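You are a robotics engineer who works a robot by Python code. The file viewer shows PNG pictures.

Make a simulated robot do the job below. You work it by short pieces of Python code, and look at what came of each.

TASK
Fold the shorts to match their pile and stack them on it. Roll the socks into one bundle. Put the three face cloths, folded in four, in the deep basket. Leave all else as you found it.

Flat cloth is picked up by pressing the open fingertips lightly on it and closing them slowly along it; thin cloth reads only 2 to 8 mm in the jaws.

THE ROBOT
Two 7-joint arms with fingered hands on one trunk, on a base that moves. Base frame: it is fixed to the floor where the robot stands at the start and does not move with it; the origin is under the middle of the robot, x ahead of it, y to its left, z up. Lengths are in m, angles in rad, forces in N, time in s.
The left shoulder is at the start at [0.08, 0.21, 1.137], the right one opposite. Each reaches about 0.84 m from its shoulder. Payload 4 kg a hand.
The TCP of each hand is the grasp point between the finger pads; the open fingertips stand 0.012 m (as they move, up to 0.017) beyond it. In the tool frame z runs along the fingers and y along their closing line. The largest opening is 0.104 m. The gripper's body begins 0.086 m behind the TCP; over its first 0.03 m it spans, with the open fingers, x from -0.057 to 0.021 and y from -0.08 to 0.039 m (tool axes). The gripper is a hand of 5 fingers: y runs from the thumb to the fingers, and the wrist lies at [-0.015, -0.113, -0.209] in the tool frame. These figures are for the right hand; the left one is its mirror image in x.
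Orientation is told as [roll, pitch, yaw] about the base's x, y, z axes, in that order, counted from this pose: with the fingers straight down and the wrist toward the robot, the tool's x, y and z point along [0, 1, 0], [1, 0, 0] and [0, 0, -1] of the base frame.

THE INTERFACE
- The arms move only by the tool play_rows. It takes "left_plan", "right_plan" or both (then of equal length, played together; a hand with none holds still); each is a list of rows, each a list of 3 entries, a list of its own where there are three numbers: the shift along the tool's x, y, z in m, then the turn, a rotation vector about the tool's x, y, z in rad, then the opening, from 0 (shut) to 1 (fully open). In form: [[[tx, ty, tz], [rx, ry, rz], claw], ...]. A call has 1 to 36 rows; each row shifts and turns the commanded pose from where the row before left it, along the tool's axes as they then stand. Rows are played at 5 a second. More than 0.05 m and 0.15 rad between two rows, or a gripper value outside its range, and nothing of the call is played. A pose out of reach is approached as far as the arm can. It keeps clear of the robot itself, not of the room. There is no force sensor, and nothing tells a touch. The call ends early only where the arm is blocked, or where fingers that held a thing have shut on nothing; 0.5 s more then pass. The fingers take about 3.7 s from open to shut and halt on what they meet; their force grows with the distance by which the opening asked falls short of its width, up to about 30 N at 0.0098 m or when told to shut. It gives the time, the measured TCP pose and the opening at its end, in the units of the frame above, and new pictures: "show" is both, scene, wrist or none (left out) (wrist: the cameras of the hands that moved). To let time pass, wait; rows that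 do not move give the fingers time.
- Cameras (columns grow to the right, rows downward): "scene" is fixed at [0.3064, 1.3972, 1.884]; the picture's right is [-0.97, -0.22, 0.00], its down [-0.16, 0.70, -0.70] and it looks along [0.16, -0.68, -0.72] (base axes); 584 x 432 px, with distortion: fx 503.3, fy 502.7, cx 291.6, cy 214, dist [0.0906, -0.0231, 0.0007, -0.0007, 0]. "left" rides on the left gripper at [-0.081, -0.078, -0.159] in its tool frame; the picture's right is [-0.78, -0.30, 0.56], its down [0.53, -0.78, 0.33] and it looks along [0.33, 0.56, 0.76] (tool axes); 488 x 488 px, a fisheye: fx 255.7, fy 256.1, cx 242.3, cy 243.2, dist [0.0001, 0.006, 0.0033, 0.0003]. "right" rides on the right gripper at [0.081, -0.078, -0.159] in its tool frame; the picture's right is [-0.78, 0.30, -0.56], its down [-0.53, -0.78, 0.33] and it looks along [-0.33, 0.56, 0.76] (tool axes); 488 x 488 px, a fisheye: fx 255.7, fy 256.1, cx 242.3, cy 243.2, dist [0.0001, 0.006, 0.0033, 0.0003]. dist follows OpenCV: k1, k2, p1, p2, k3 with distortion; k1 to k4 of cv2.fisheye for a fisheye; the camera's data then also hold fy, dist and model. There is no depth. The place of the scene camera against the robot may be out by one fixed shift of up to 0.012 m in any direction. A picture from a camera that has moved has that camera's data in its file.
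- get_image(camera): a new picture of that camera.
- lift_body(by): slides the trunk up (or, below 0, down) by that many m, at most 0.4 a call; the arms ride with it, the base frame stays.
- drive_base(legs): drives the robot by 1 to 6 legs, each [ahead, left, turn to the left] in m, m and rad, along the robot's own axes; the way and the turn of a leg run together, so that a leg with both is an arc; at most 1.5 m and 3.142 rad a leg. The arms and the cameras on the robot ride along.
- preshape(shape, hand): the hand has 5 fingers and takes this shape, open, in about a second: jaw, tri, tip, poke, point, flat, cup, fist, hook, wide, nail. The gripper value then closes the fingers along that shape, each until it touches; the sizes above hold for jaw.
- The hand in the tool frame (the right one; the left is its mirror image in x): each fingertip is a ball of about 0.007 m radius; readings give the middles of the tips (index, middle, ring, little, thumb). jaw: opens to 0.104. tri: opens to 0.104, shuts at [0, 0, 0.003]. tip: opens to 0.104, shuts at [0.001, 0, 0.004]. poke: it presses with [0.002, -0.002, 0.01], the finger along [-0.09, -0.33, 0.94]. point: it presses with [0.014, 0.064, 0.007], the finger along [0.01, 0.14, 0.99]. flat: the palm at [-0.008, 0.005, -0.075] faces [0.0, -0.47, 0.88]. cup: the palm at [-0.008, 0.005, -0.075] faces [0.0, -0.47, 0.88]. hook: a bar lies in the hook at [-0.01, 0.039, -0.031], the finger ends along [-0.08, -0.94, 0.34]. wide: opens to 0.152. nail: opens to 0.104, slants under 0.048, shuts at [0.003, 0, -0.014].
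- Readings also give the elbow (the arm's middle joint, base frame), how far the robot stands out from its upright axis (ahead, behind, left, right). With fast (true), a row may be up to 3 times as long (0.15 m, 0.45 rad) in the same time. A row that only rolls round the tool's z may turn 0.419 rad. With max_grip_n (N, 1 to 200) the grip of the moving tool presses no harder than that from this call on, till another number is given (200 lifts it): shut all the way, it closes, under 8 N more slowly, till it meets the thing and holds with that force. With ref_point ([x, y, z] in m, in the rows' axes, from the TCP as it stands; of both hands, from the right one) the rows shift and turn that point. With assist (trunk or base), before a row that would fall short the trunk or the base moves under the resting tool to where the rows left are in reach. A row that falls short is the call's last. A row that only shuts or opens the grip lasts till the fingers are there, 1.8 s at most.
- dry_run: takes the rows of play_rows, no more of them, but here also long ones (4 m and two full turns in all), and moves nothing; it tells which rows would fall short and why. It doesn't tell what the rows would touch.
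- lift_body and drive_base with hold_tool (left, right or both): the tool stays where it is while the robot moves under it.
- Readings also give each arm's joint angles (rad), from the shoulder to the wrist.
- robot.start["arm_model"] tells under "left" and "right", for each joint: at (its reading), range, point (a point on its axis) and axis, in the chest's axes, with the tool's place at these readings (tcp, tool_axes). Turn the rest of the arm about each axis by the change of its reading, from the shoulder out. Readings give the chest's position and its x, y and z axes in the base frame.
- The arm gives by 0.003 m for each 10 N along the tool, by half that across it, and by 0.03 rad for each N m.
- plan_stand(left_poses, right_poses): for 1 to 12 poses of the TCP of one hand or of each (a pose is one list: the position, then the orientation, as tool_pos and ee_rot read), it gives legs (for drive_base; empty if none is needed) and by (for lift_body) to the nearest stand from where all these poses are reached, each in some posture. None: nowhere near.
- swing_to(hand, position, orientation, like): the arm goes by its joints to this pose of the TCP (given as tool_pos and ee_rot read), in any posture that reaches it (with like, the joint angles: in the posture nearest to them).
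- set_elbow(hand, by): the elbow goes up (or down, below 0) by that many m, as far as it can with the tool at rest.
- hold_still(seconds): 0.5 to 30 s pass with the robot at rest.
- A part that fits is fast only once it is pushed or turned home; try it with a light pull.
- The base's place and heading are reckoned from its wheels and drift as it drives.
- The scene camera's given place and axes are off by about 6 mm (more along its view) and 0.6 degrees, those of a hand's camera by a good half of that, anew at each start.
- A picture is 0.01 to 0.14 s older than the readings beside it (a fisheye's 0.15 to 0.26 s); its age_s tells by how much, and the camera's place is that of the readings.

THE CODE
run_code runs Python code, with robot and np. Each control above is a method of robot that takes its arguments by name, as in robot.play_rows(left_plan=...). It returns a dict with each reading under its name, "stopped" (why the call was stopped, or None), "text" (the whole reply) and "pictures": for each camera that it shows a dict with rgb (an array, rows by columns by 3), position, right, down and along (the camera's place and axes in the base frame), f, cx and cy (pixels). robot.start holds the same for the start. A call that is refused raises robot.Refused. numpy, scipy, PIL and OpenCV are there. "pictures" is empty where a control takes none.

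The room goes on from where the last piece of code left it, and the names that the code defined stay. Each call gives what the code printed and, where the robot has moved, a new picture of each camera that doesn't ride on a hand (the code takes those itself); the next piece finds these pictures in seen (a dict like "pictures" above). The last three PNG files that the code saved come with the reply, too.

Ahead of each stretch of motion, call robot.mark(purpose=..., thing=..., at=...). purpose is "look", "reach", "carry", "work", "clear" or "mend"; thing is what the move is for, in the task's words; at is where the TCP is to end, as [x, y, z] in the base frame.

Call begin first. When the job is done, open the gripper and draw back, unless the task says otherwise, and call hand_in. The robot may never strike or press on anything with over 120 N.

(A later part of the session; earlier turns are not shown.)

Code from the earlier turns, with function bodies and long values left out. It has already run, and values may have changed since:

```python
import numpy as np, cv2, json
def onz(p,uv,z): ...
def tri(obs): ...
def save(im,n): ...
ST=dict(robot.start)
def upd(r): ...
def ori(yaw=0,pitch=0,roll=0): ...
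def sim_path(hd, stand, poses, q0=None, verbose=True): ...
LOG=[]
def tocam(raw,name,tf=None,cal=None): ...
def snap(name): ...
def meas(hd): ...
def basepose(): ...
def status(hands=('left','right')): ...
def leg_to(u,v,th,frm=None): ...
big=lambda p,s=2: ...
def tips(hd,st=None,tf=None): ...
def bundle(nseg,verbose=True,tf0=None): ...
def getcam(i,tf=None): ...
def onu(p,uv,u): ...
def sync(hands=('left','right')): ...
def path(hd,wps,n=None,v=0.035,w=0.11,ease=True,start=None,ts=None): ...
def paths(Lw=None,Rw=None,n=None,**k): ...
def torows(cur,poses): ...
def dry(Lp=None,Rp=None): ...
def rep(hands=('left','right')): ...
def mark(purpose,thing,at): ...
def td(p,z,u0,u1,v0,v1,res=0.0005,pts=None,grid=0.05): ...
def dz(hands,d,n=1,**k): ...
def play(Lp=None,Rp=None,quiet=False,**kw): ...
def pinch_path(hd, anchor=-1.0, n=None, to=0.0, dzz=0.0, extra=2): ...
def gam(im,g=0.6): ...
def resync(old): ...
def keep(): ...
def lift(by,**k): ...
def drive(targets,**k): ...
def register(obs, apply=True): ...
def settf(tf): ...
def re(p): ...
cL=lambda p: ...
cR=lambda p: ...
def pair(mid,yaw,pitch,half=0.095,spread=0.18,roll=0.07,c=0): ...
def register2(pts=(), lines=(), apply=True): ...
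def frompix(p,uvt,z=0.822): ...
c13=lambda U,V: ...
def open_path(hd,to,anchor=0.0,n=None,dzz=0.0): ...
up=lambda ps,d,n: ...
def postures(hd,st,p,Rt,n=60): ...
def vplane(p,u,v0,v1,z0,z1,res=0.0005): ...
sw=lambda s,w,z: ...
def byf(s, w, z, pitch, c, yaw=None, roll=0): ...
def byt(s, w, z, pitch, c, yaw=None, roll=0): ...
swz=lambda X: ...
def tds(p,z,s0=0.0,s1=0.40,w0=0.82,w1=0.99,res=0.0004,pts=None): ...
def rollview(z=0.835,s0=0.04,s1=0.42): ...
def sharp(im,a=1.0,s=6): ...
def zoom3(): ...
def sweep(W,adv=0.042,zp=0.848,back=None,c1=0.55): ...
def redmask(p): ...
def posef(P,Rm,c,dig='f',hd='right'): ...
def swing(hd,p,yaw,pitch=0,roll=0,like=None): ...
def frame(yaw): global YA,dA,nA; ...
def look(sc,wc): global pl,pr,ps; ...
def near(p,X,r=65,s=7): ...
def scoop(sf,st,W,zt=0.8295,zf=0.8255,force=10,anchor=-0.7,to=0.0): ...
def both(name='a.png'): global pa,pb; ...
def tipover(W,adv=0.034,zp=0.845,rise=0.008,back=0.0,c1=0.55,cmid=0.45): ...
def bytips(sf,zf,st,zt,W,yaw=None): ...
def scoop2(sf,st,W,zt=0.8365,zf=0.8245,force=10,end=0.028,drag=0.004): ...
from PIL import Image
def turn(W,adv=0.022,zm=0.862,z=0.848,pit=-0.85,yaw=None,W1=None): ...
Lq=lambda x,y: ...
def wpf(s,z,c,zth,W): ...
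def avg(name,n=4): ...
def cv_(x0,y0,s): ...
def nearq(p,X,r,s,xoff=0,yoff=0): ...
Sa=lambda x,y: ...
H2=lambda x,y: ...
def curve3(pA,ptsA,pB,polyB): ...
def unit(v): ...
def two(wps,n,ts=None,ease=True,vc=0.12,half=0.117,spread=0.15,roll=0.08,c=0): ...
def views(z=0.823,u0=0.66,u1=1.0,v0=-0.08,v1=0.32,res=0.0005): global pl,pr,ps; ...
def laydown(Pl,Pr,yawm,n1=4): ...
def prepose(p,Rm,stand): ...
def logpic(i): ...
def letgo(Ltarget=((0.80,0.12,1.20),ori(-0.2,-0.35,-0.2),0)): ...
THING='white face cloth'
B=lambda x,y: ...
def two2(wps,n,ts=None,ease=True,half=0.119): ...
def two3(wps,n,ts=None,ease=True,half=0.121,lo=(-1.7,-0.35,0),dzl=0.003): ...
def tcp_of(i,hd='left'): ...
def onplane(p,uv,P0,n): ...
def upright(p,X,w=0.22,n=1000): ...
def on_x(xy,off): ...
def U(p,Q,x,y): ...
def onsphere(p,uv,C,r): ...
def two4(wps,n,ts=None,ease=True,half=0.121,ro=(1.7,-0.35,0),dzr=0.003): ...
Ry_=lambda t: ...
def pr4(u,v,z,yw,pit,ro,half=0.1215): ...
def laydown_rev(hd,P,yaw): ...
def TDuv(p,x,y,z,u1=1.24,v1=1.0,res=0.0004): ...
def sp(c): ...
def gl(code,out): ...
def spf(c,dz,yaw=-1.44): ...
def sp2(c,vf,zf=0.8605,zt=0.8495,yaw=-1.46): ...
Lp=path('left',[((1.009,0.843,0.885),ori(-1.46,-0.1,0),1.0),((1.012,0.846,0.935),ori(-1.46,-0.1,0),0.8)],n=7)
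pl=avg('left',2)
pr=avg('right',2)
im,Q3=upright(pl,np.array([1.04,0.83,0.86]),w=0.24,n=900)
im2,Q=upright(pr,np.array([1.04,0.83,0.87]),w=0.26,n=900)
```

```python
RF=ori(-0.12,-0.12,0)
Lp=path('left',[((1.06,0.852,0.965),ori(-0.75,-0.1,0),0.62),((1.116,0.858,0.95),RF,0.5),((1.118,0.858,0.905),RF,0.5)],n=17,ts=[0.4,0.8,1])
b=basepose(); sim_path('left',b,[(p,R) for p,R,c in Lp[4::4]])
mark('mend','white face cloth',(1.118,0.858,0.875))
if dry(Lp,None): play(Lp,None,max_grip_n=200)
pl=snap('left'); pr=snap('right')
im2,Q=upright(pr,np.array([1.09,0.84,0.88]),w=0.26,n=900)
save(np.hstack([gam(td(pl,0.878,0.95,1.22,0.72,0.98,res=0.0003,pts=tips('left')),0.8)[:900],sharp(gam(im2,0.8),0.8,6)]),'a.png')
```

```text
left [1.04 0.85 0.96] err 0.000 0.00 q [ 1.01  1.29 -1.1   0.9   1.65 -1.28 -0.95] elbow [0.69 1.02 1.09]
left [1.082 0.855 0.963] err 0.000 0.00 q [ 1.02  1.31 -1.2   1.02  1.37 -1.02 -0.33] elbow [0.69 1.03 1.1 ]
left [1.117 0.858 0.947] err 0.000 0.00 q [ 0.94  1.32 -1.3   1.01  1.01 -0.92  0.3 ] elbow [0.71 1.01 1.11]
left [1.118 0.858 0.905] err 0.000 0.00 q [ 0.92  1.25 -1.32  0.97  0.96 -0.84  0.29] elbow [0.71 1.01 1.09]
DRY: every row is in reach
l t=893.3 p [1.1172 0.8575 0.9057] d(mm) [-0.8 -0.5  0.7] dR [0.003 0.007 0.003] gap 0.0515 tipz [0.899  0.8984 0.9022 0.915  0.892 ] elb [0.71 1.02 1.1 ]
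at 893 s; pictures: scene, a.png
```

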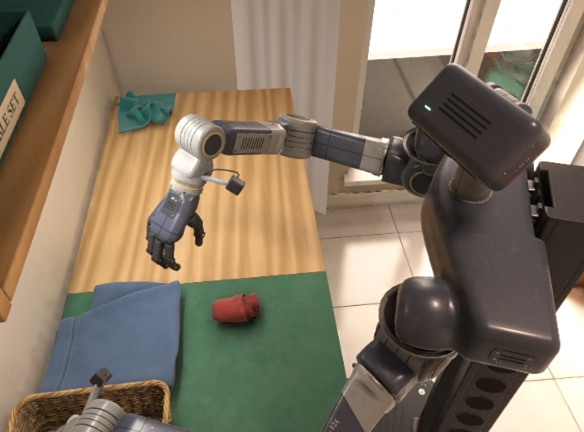

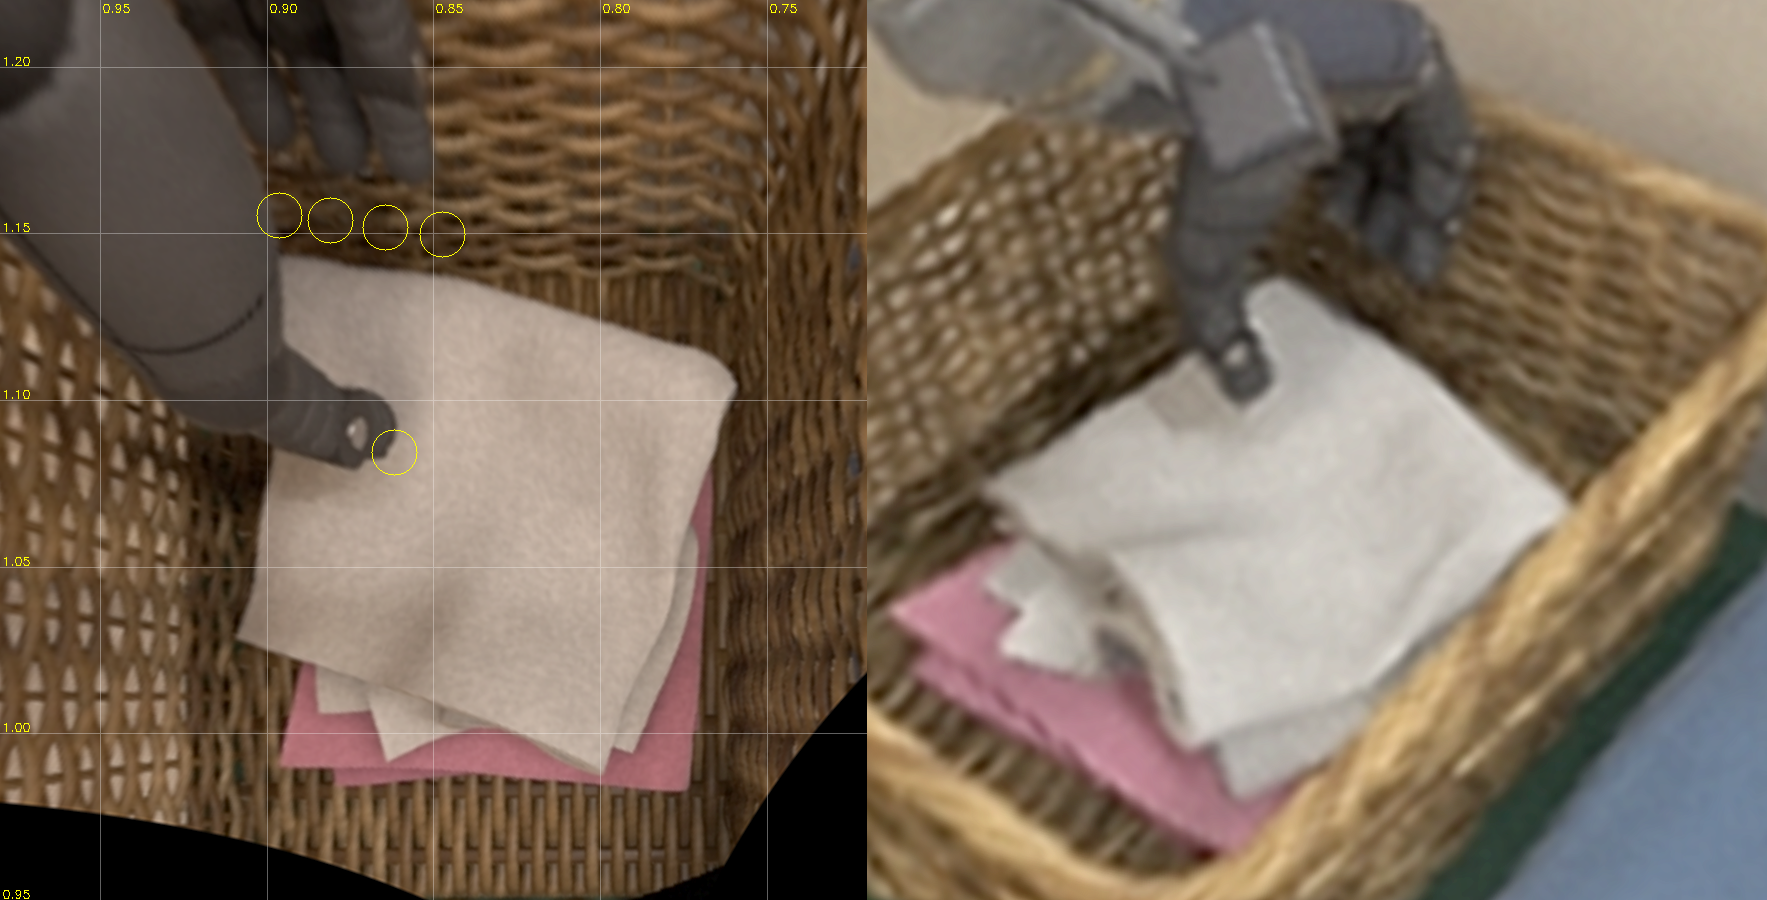

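```python
RF=ori(-0.12,-0.05,0)
Lp=path('left',[((1.119,0.858,0.8715),RF,0.5)],n=4)
play(Lp,None,max_grip_n=12)
Lp=pinch_path('left',anchor=-0.7,extra=3); e=Lp[-1]
Lp+=path('left',[(e[0]+[-0.01,0,0.06],ori(-0.12,0.1,0),0)],n=6,start=e)
play(Lp,None,max_grip_n=12)
pl=snap('left'); pr=snap('right')
im2,Q=upright(pr,np.array([1.06,0.84,0.89]),w=0.26,n=900)
save(np.hstack([near(pl,np.array([1.05,0.84,0.88]),r=150,s=3),sharp(gam(im2,0.8),0.8,6)]),'a.png')
```

```text
l t=894.6 p [1.1177 0.8576 0.872 ] d(mm) [-1.3 -0.4  0.5] dR [0.003 0.008 0.001] gap 0.0512 tipz [0.8629 0.8623 0.8661 0.8788 0.8607] elb [0.72 1.   1.09]
l t=899.1 p [1.0919 0.8593 0.9331] d(mm) [-0.9 -0.6  1.6] dR [0.003 0.005 0.003] gap 0.0106 tipz [0.9198 0.9206 0.925  0.938  0.9253] elb [0.73 1.01 1.13]
at 899 s; pictures: scene, a.png
```

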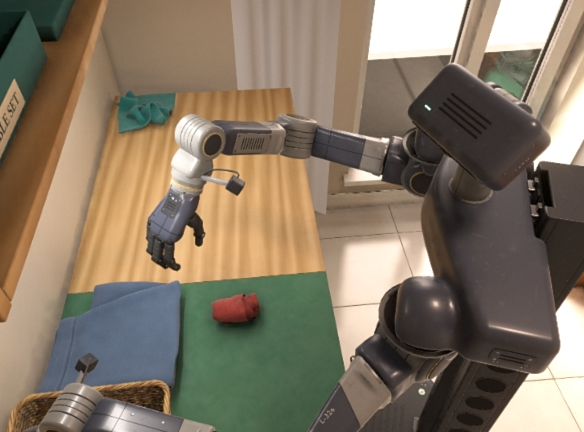

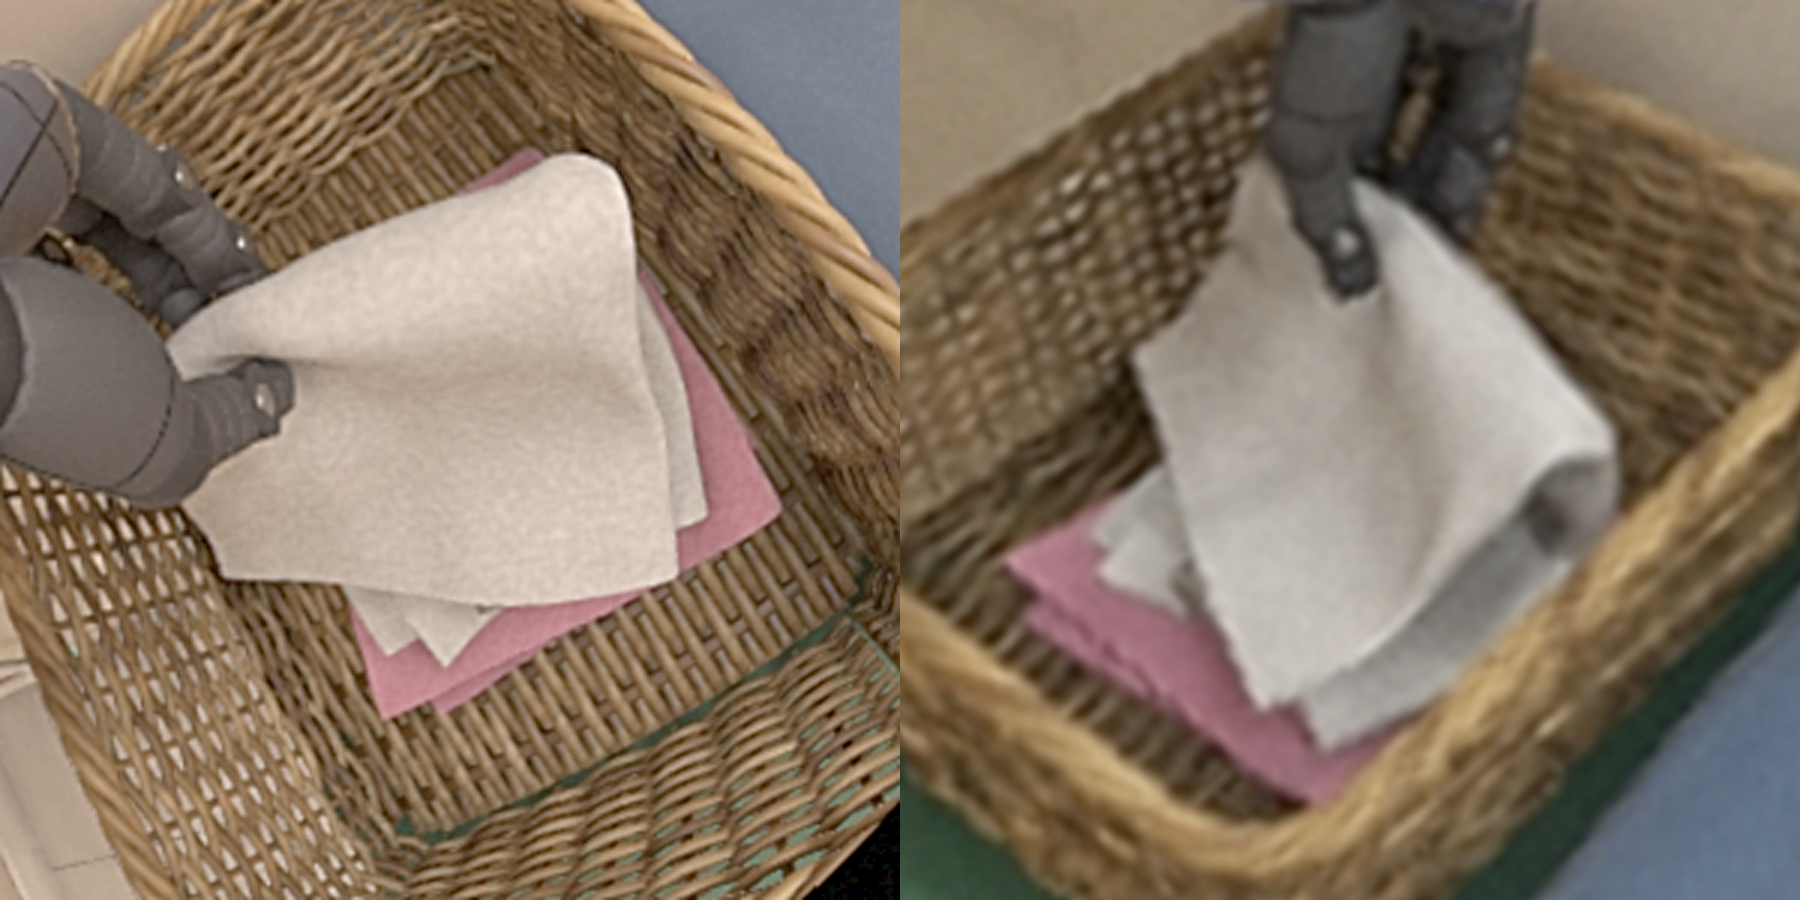

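```python
Lp=path('left',[((1.05,0.852,1.03),ori(-0.2,0.2,0),0),((0.995,0.84,1.15),ori(-0.4,0.1,0),0)],n=11)
mark('mend','white face cloth',(0.995,0.84,1.15))
if dry(Lp,None): play(Lp,None)
pl=snap('left'); pr=snap('right'); ps=snap('scene')
Image.fromarray(np.hstack([pl['rgb'],pr['rgb']])).resize((1952,976),Image.LANCZOS).save('b.png')
```

```text
DRY: every row is in reach
l t=901.8 p [0.9949 0.8396 1.1517] d(mm) [-0.1 -0.4  1.7] dR [-0.001  0.007  0.002] gap 0.0102 tipz [1.1384 1.1392 1.1437 1.1563 1.1433] elb [0.7  1.04 1.22]
at 902 s; pictures: scene, b.png
```

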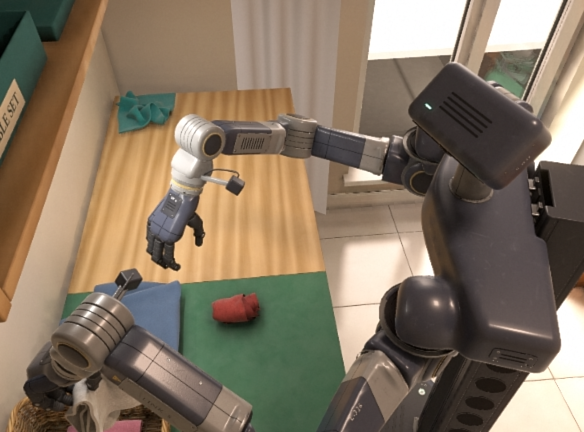

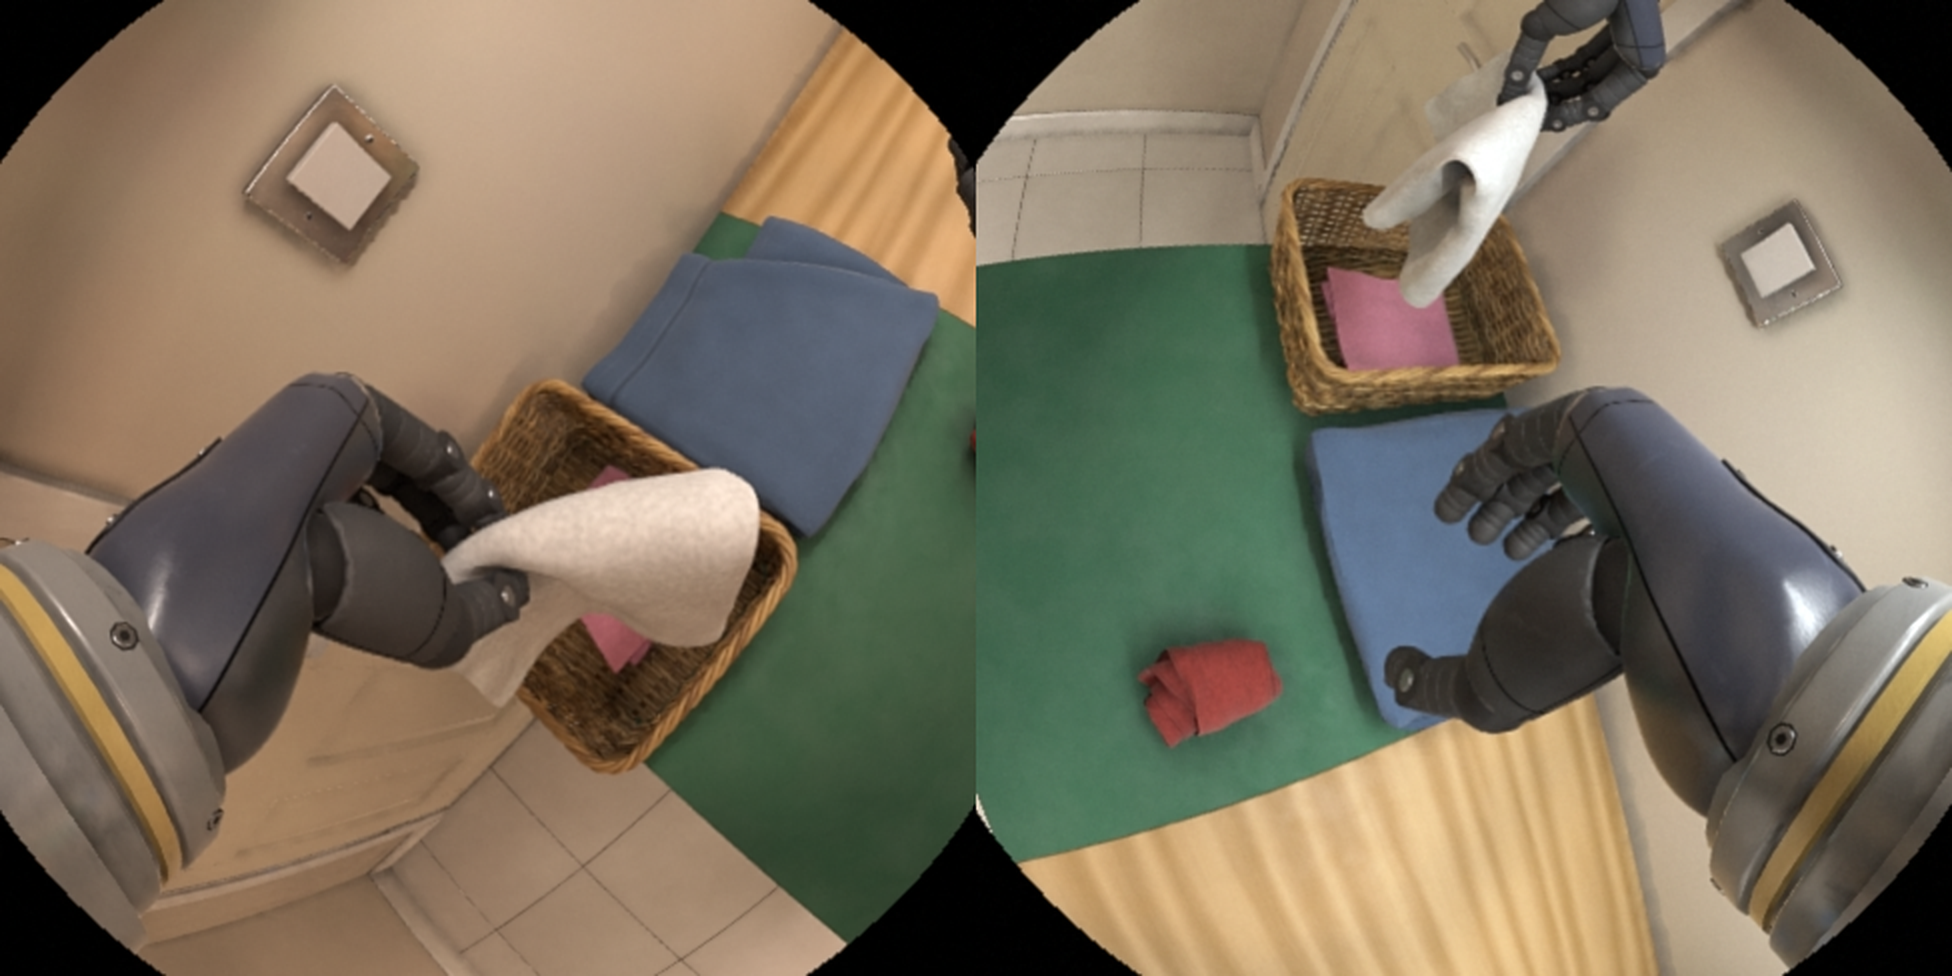

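```python
idx=[i for i,l in enumerate(LOG) if l['name']=='left' and abs(l['st']['time_s']-854.4)<0.3][0]; pq=re(logpic(idx))
print('bin',onz(pq,H2(415,935),0.0),'skirting',onz(pq,H2(372,785),0.0),onz(pq,H2(500,925),0.0),'drawers',onz(pq,H2(745,945),0.6))
SF=(0.23,0.85,0.0); st=np.array(list(SF)+[1.185])
qL=[0.2,1.8,-0.9,1.5,1.1,-1.7,1.0]
sim_path('left',st,[(np.array([0.74,0.87,1.17]),ori(-0.5,0.3,0)),(np.array([0.74,0.87,1.17]),ori(-1.7,0.5,0)),(np.array([0.74,0.87,1.17]),ori(-2.7,0.55,0))],q0=qL)
sim_path('left',st,[(np.array([0.82,0.974,1.11]),ori(-0.15,-0.2,-0.07)),(np.array([0.66,0.974,0.93]),ori(-0.15,-0.1,-0.07)),(np.array([0.785,0.974,0.84]),ori(-0.15,0.26,-0.07)),(np.array([0.76,0.99,0.85]),ori(-0.9,-0.2,0)),(np.array([0.73,0.98,0.825]),ori(-1.57,-0.7,0))],q0=qL)
sim_path('right',st,[(np.array([0.74,0.68,1.05]),ori(0.34,0,1.4)),(np.array([0.82,0.732,1.11]),ori(0.15,-0.2,0.07)),(np.array([0.66,0.732,0.93]),ori(0.15,-0.1,0.07)),(np.array([0.785,0.732,0.84]),ori(0.15,0.26,0.07))],q0=[1.3,1.0,-1.2,1.3,2.1,-1.2,0])
print({k:v for k,v in ST.items() if 'stand' in k})
```

```text
bin [[-0.4455  2.619   0.    ]] skirting [[0.4042 2.2101 0.    ]] [[-0.4028  2.1157  0.    ]] drawers [[0.0238 1.0227 0.6   ]]
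left [0.74 0.87 1.17] err 0.000 0.00 q [ 0.2   1.79 -1.04  1.17  1.4  -1.84  0.46] elbow [0.59 1.13 1.24]
left [0.74 0.87 1.17] err 0.000 0.00 q [ 0.01  1.86 -1.14  0.82  1.62 -1.97 -0.79] elbow [0.6  1.08 1.26]
left [0.74 0.87 1.17] err 0.000 0.00 q [ 0.04  1.97 -1.38  0.9   1.88 -1.98 -1.72] elbow [0.59 1.09 1.3 ]
left [0.82  0.974 1.11 ] err 0.000 0.00 q [ 0.63  1.44 -1.04  1.63  0.94 -1.41  0.7 ] elbow [0.54 1.25 1.14]
left [0.66  0.974 0.93 ] err 0.000 0.00 q [ 1.03  0.97 -1.58  2.21  0.51 -1.39  0.92] elbow [0.42 1.28 1.02]
left [0.785 0.974 0.84 ] err 0.000 0.00 q [ 0.58  1.09 -1.4   1.35  0.91 -1.26  0.61] elbow [0.52 1.22 1.05]
left [0.76 0.99 0.85] err 0.000 0.00 q [ 1.01  0.97 -1.52  1.54  1.37 -0.83 -0.55] elbow [0.42 1.28 1.02]
left [0.73  0.98  0.825] err 0.000 0.00 q [ 0.77  0.84 -1.22  0.82  2.17 -1.49 -1.83] elbow [0.45 1.22 0.98]
right [0.74 0.68 1.05] err 0.000 0.00 q [ 1.05  0.95 -1.12  1.3   2.2  -1.26  0.14] elbow [0.41 0.42 1.  ]
right [0.82  0.732 1.11 ] err 0.000 0.00 q [ 0.73  1.81 -1.41  1.63  1.24 -1.08  0.91] elbow [0.51 0.43 1.25]
right [0.66  0.732 0.93 ] err 0.000 0.00 q [ 0.91  1.49 -1.82  2.2   0.63 -1.14  1.41] elbow [0.48 0.39 1.17]
right [0.785 0.732 0.84 ] err 0.000 0.00 q [ 0.54  1.43 -1.82  1.35  1.25 -0.97  0.81] elbow [0.55 0.47 1.15]
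{'stands out': [0.62, 0.27, 0.54, 0.31]}
at 902 s; pictures: none, as the robot has not moved
```

```python
Lp=path('left',[((0.90,0.825,1.165),ori(-1.5,0.38,0),0),((0.80,0.80,1.165),ori(-2.75,0.5,0),0)],n=23)
Rp=path('right',[((0.82,0.58,1.09),ori(0.55,0.05,0.7),0.4),((0.795,0.625,1.06),ori(0.3,0,1.4),0.3)],n=23)
b=basepose(); sim_path('left',b,[(p,R) for p,R,c in Lp[4::6]]); sim_path('right',b,[(p,R) for p,R,c in Rp[4::6]])
mark('mend','white face cloth',(0.795,0.625,1.06))
if dry(Lp,Rp): play(Lp,Rp); upd(robot.hold_still(seconds=1.0))
pl=snap('left'); pra=avg('right',2); psa=avg('scene',2)
Xc=meas('left')[0]+[0,-0.02,-0.07]
im,Q=upright(pra,Xc,w=0.26,n=900); im2,Q2=upright(psa,Xc,w=0.3,n=900)
save(np.hstack([sharp(gam(im,0.9),0.8,6),sharp(gam(im2,0.9),0.8,8)]),'a.png')
Image.fromarray(np.hstack([pl['rgb'],pra['rgb']])).resize((1952,976),Image.LANCZOS).save('b.png')
```

```text
left [0.965 0.836 1.157] err 0.000 0.00 q [ 1.02  1.74 -1.05  1.16  1.6  -1.65 -0.22] elbow [0.7  1.03 1.23]
left [0.9   0.825 1.165] err 0.000 0.00 q [ 0.95  1.81 -1.09  1.15  1.83 -1.93 -0.8 ] elbow [0.71 1.02 1.25]
left [0.838 0.811 1.165] err 0.000 0.00 q [ 1.04  1.91 -1.16  1.42  2.08 -1.96 -1.34] elbow [0.69 1.03 1.28]
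left [0.8   0.8   1.165] err 0.000 0.00 q [ 1.08  1.97 -1.14  1.59  2.18 -1.98 -1.67] elbow [0.67 1.04 1.3 ]
right [0.851 0.572 1.111] err 0.000 0.00 q [ 0.08  1.56 -1.    1.1   1.51 -1.5  -0.01] elbow [0.61 0.3  1.17]
right [0.822 0.579 1.092] err 0.000 0.00 q [ 0.2   1.33 -0.91  1.21  1.64 -1.43  0.24] elbow [0.58 0.27 1.1 ]
right [0.803 0.601 1.072] err 0.000 0.00 q [ 0.3   0.98 -0.86  1.38  1.71 -1.22  0.39] elbow [0.53 0.28 1.01]
right [0.795 0.625 1.06 ] err 0.000 0.00 q [ 0.31  0.73 -0.83  1.46  1.73 -1.06  0.42] elbow [0.49 0.31 0.95]
DRY: left hand would fall short: row 12, 13, 14, 15, 16, 17, 18, 19, 20, 21, 22 (row 12: the arm would meet the robot's body; short by 0.01 m and 0.122 rad; the last pose is in reach with the trunk moved by 0.1 m; with assist the robot looks for a place from which the rows are in reach)
at 903 s; pictures: scene, a.png, b.png
```

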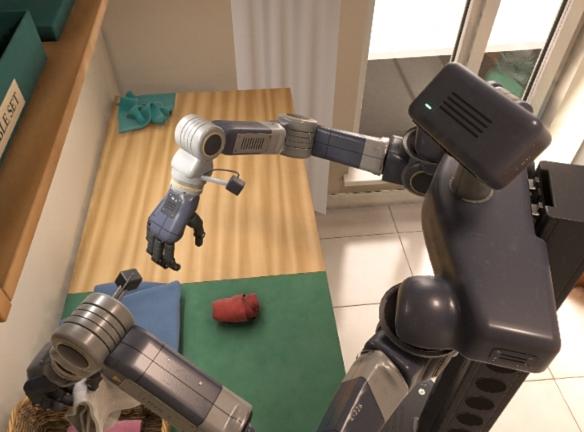

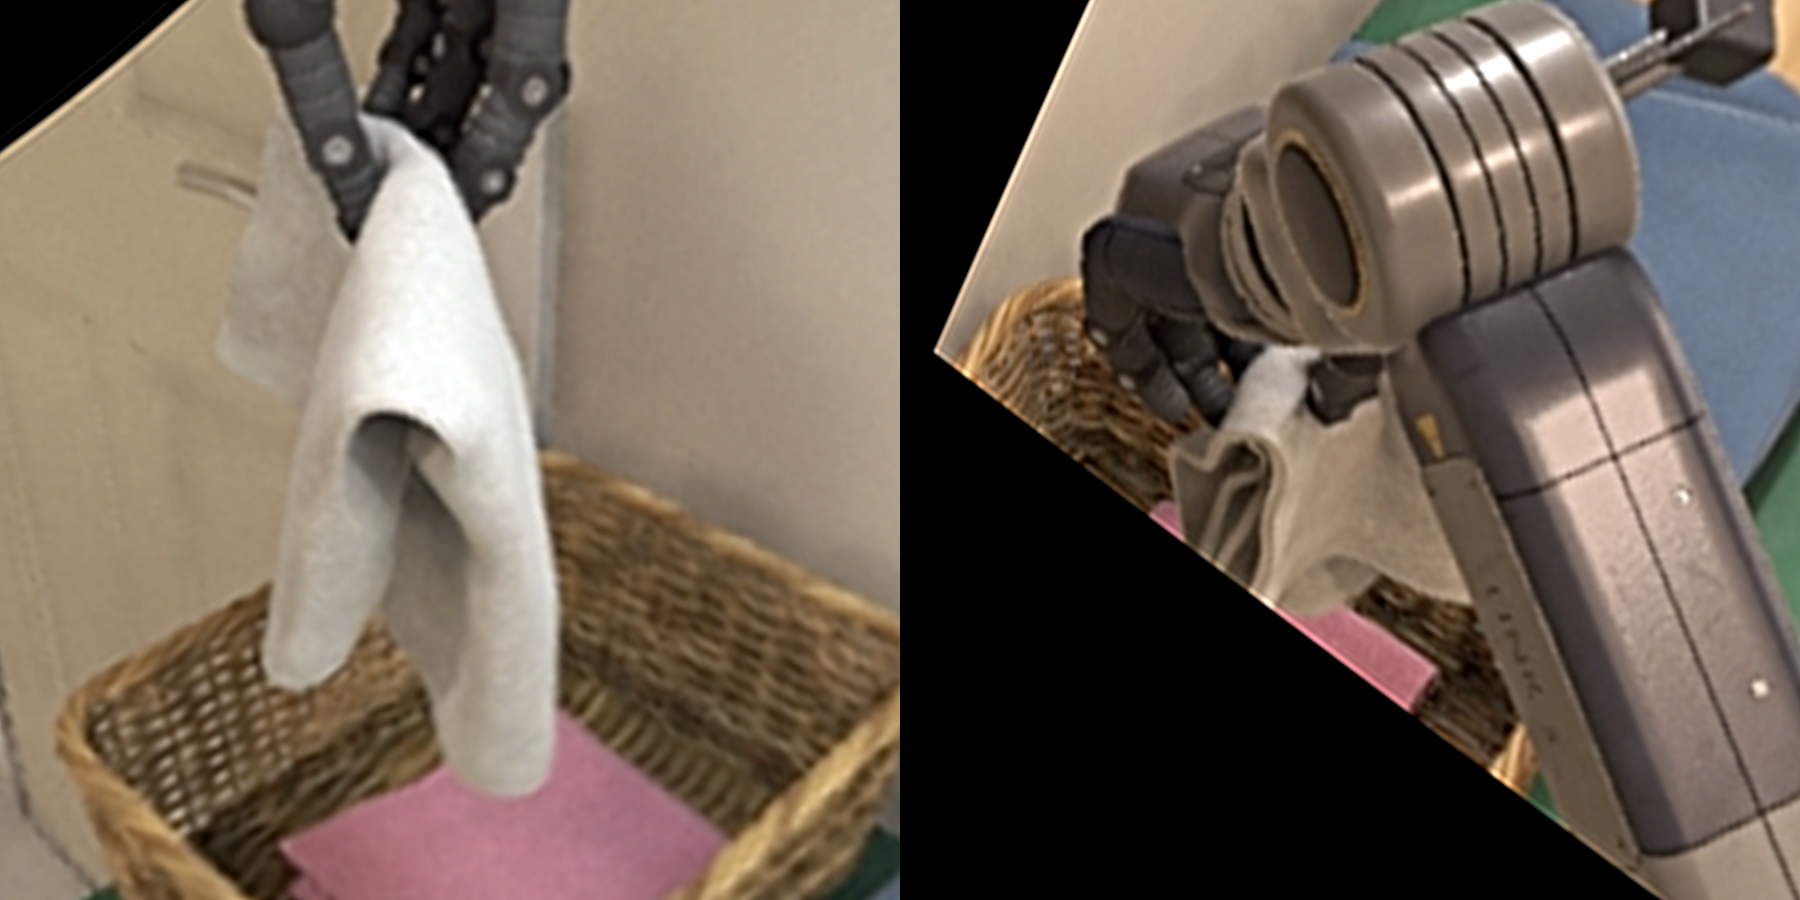

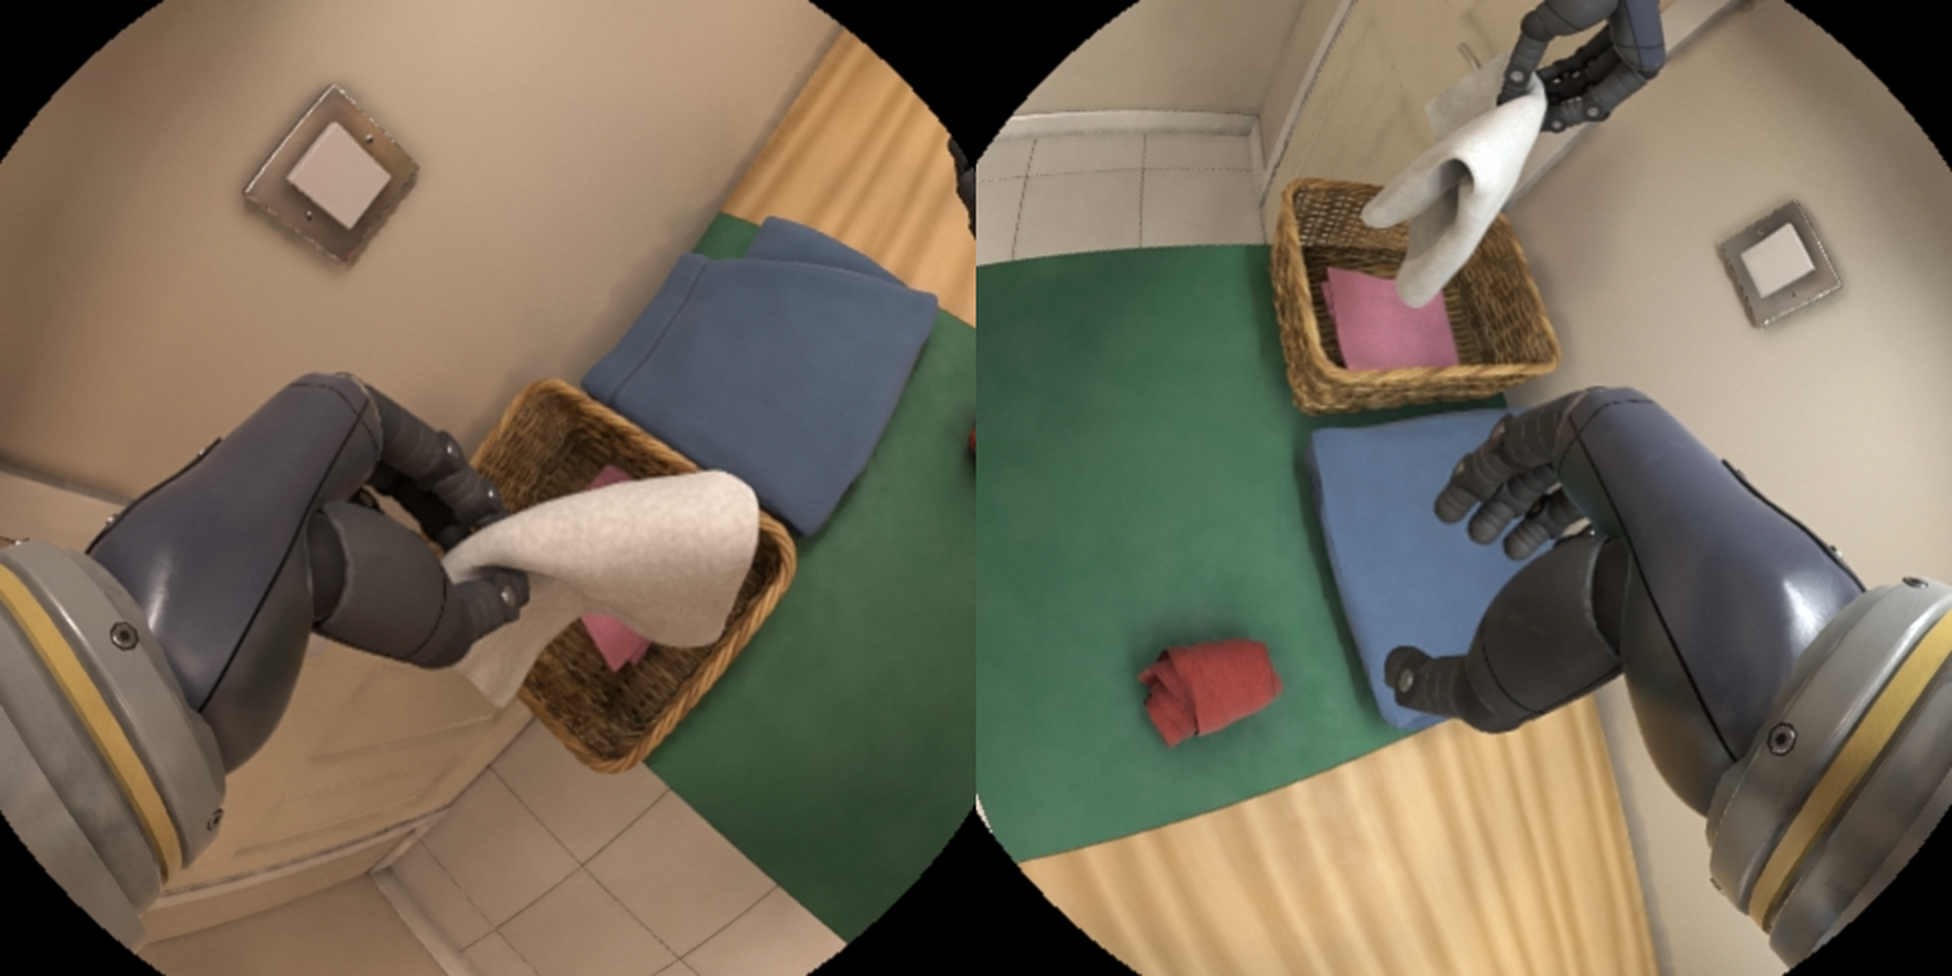

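```python
import inspect
status()
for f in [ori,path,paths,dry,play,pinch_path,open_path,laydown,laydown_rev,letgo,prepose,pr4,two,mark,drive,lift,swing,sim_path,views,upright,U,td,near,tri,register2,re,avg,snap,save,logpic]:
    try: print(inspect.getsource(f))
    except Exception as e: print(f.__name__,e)
```

```text
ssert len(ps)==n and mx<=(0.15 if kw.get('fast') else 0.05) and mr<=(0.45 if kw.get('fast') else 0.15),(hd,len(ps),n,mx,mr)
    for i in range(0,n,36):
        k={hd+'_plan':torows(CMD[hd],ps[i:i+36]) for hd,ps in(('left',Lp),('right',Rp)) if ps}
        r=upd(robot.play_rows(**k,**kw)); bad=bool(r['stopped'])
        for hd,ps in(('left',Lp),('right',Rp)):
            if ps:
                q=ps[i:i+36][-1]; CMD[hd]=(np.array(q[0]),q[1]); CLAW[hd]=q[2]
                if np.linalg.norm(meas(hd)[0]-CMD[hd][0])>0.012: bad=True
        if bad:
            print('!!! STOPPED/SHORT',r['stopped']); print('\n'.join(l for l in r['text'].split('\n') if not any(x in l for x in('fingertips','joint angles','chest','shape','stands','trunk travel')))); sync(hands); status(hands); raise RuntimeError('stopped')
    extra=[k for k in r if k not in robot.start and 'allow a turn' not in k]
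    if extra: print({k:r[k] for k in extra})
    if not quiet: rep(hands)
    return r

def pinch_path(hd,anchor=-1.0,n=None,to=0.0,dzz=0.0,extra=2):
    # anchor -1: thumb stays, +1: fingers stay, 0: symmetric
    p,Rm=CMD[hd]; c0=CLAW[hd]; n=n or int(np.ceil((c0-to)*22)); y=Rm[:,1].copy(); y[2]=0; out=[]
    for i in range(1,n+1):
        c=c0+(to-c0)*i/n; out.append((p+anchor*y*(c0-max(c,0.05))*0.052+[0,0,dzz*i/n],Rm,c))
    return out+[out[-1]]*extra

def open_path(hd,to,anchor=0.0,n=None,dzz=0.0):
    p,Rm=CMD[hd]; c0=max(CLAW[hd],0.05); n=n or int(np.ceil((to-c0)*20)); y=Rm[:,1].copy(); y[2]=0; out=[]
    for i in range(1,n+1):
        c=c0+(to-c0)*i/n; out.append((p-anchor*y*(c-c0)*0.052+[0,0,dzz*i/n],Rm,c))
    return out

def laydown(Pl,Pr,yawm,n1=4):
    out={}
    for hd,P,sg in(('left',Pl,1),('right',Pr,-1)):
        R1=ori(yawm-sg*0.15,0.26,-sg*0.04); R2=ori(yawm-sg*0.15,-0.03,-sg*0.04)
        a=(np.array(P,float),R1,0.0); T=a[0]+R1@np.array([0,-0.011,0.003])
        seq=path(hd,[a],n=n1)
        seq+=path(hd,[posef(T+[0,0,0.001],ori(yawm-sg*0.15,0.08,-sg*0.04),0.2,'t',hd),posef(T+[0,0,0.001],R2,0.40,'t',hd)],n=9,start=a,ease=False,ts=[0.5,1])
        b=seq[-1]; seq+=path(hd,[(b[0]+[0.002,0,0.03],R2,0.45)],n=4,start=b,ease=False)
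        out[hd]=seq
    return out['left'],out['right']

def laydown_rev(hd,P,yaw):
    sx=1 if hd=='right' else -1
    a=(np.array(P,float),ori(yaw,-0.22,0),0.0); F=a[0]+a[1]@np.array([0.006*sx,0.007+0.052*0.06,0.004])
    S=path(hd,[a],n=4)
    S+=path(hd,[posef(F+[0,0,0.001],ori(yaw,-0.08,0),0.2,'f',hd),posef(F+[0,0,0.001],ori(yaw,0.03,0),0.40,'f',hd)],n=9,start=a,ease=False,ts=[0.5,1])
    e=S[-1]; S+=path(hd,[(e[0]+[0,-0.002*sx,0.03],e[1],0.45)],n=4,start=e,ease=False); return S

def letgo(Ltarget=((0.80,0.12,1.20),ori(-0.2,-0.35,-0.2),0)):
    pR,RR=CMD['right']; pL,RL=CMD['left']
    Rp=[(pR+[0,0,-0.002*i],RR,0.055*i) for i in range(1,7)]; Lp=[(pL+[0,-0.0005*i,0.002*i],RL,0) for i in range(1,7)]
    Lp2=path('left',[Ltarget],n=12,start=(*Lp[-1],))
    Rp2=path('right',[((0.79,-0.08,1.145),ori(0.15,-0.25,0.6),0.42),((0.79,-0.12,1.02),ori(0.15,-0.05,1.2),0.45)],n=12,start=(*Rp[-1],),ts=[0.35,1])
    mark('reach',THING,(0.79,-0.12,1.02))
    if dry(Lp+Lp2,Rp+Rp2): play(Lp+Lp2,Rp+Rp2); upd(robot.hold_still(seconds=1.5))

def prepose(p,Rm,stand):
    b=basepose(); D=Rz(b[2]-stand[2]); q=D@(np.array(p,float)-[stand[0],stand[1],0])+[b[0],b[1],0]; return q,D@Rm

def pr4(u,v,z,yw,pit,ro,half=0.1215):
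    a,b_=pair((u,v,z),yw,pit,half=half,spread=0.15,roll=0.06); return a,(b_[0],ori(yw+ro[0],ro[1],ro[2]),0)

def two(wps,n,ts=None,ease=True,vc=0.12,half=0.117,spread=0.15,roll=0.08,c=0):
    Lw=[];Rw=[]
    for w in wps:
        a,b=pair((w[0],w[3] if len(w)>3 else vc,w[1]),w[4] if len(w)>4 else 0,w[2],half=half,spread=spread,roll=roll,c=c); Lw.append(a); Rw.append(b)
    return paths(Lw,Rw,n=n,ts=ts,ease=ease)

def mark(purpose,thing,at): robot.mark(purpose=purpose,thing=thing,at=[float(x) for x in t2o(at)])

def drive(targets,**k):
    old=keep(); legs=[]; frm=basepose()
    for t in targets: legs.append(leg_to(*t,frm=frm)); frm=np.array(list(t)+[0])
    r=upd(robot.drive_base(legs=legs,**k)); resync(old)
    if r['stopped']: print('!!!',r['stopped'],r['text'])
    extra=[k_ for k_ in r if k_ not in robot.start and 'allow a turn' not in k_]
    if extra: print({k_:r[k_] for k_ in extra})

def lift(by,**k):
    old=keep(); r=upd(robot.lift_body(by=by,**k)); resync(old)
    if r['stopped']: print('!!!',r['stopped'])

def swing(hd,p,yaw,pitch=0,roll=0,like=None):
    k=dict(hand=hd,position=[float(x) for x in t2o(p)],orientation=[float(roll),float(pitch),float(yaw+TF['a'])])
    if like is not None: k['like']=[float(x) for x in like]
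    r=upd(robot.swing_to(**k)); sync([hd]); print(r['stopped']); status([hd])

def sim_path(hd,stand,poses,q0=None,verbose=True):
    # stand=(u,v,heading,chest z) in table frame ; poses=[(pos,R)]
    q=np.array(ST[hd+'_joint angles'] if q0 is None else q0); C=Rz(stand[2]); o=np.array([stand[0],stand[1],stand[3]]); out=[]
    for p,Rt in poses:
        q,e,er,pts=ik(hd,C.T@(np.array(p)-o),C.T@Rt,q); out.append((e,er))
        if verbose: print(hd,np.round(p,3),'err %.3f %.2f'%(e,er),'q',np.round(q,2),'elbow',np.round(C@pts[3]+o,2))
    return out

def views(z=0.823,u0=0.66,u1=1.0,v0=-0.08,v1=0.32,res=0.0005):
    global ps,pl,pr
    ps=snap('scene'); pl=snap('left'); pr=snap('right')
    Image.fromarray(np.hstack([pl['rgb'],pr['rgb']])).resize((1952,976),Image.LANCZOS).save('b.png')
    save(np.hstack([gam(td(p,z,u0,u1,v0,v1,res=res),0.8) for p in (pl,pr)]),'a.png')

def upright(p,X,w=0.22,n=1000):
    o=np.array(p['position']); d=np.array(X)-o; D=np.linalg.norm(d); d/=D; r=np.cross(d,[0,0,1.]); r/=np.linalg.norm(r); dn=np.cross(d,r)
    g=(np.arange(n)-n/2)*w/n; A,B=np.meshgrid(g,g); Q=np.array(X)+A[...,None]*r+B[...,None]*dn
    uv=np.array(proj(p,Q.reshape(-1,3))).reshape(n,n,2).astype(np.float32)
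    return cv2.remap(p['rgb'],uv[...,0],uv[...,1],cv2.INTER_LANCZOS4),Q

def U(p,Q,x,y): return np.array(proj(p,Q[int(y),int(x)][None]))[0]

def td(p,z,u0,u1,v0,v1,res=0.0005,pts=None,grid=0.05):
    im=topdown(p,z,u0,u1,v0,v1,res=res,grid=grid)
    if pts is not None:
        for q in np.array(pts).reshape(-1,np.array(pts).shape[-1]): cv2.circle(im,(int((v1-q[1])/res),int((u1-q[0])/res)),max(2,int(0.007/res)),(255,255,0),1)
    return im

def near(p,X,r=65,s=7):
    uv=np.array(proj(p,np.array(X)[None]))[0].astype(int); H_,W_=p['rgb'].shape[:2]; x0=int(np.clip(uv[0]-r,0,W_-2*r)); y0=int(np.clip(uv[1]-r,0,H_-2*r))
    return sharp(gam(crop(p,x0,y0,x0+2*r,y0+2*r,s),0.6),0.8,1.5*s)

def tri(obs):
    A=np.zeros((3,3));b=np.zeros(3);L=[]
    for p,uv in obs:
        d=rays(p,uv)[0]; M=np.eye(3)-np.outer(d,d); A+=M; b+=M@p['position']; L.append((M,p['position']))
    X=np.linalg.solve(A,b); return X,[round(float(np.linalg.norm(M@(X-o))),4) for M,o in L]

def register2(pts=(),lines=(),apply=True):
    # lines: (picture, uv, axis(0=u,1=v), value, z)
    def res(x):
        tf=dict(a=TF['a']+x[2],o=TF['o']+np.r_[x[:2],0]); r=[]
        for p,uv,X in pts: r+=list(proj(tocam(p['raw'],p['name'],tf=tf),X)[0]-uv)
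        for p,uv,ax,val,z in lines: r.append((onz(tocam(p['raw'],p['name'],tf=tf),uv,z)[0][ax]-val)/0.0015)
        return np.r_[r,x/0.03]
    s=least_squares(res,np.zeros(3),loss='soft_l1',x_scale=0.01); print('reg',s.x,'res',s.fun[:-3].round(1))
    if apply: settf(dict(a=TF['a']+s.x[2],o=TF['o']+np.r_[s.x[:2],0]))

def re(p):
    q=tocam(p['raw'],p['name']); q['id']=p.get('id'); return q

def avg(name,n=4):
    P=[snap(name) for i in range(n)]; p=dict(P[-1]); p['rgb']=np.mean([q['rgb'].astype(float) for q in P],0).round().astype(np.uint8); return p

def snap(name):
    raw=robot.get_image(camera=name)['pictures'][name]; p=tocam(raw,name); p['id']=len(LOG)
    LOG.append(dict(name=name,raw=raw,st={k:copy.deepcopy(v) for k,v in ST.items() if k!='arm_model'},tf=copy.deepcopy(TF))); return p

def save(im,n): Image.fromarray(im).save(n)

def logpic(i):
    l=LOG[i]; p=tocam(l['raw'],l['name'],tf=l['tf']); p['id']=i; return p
at 903 s; pictures: none, as the robot has not moved
```

```python
status()
print(THING)
ps=avg('scene',3); pl=snap('left'); pr=snap('right')
Image.fromarray(np.hstack([pl['rgb'],pr['rgb']])).resize((1952,976),Image.LANCZOS).save('b.png')
Image.fromarray(ps['rgb']).resize((1168,864),Image.LANCZOS).save('a.png')
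save(near(ps,(0.995,0.84,1.07),60,8),'c.png')
```

```text
t 901.8 stopped None base [ 0.3395  0.6616 -0.3349  1.187 ]
  left [0.9949 0.8396 1.1517] rpy [-0.004  0.106 -0.398] gap 0.0102 elbow [0.7  1.04 1.22] q [ 1.04  1.72 -1.07  1.22  1.47 -1.56  0.13]
  right [0.8637 0.5708 1.1227] rpy [0.002 0.096 0.813] gap 0.0512 elbow [0.62 0.31 1.2 ] q [ 0.04  1.63 -1.03  1.11  1.44 -1.52 -0.1 ]
white face cloth
at 904 s; pictures: b.png, a.png, c.png
```

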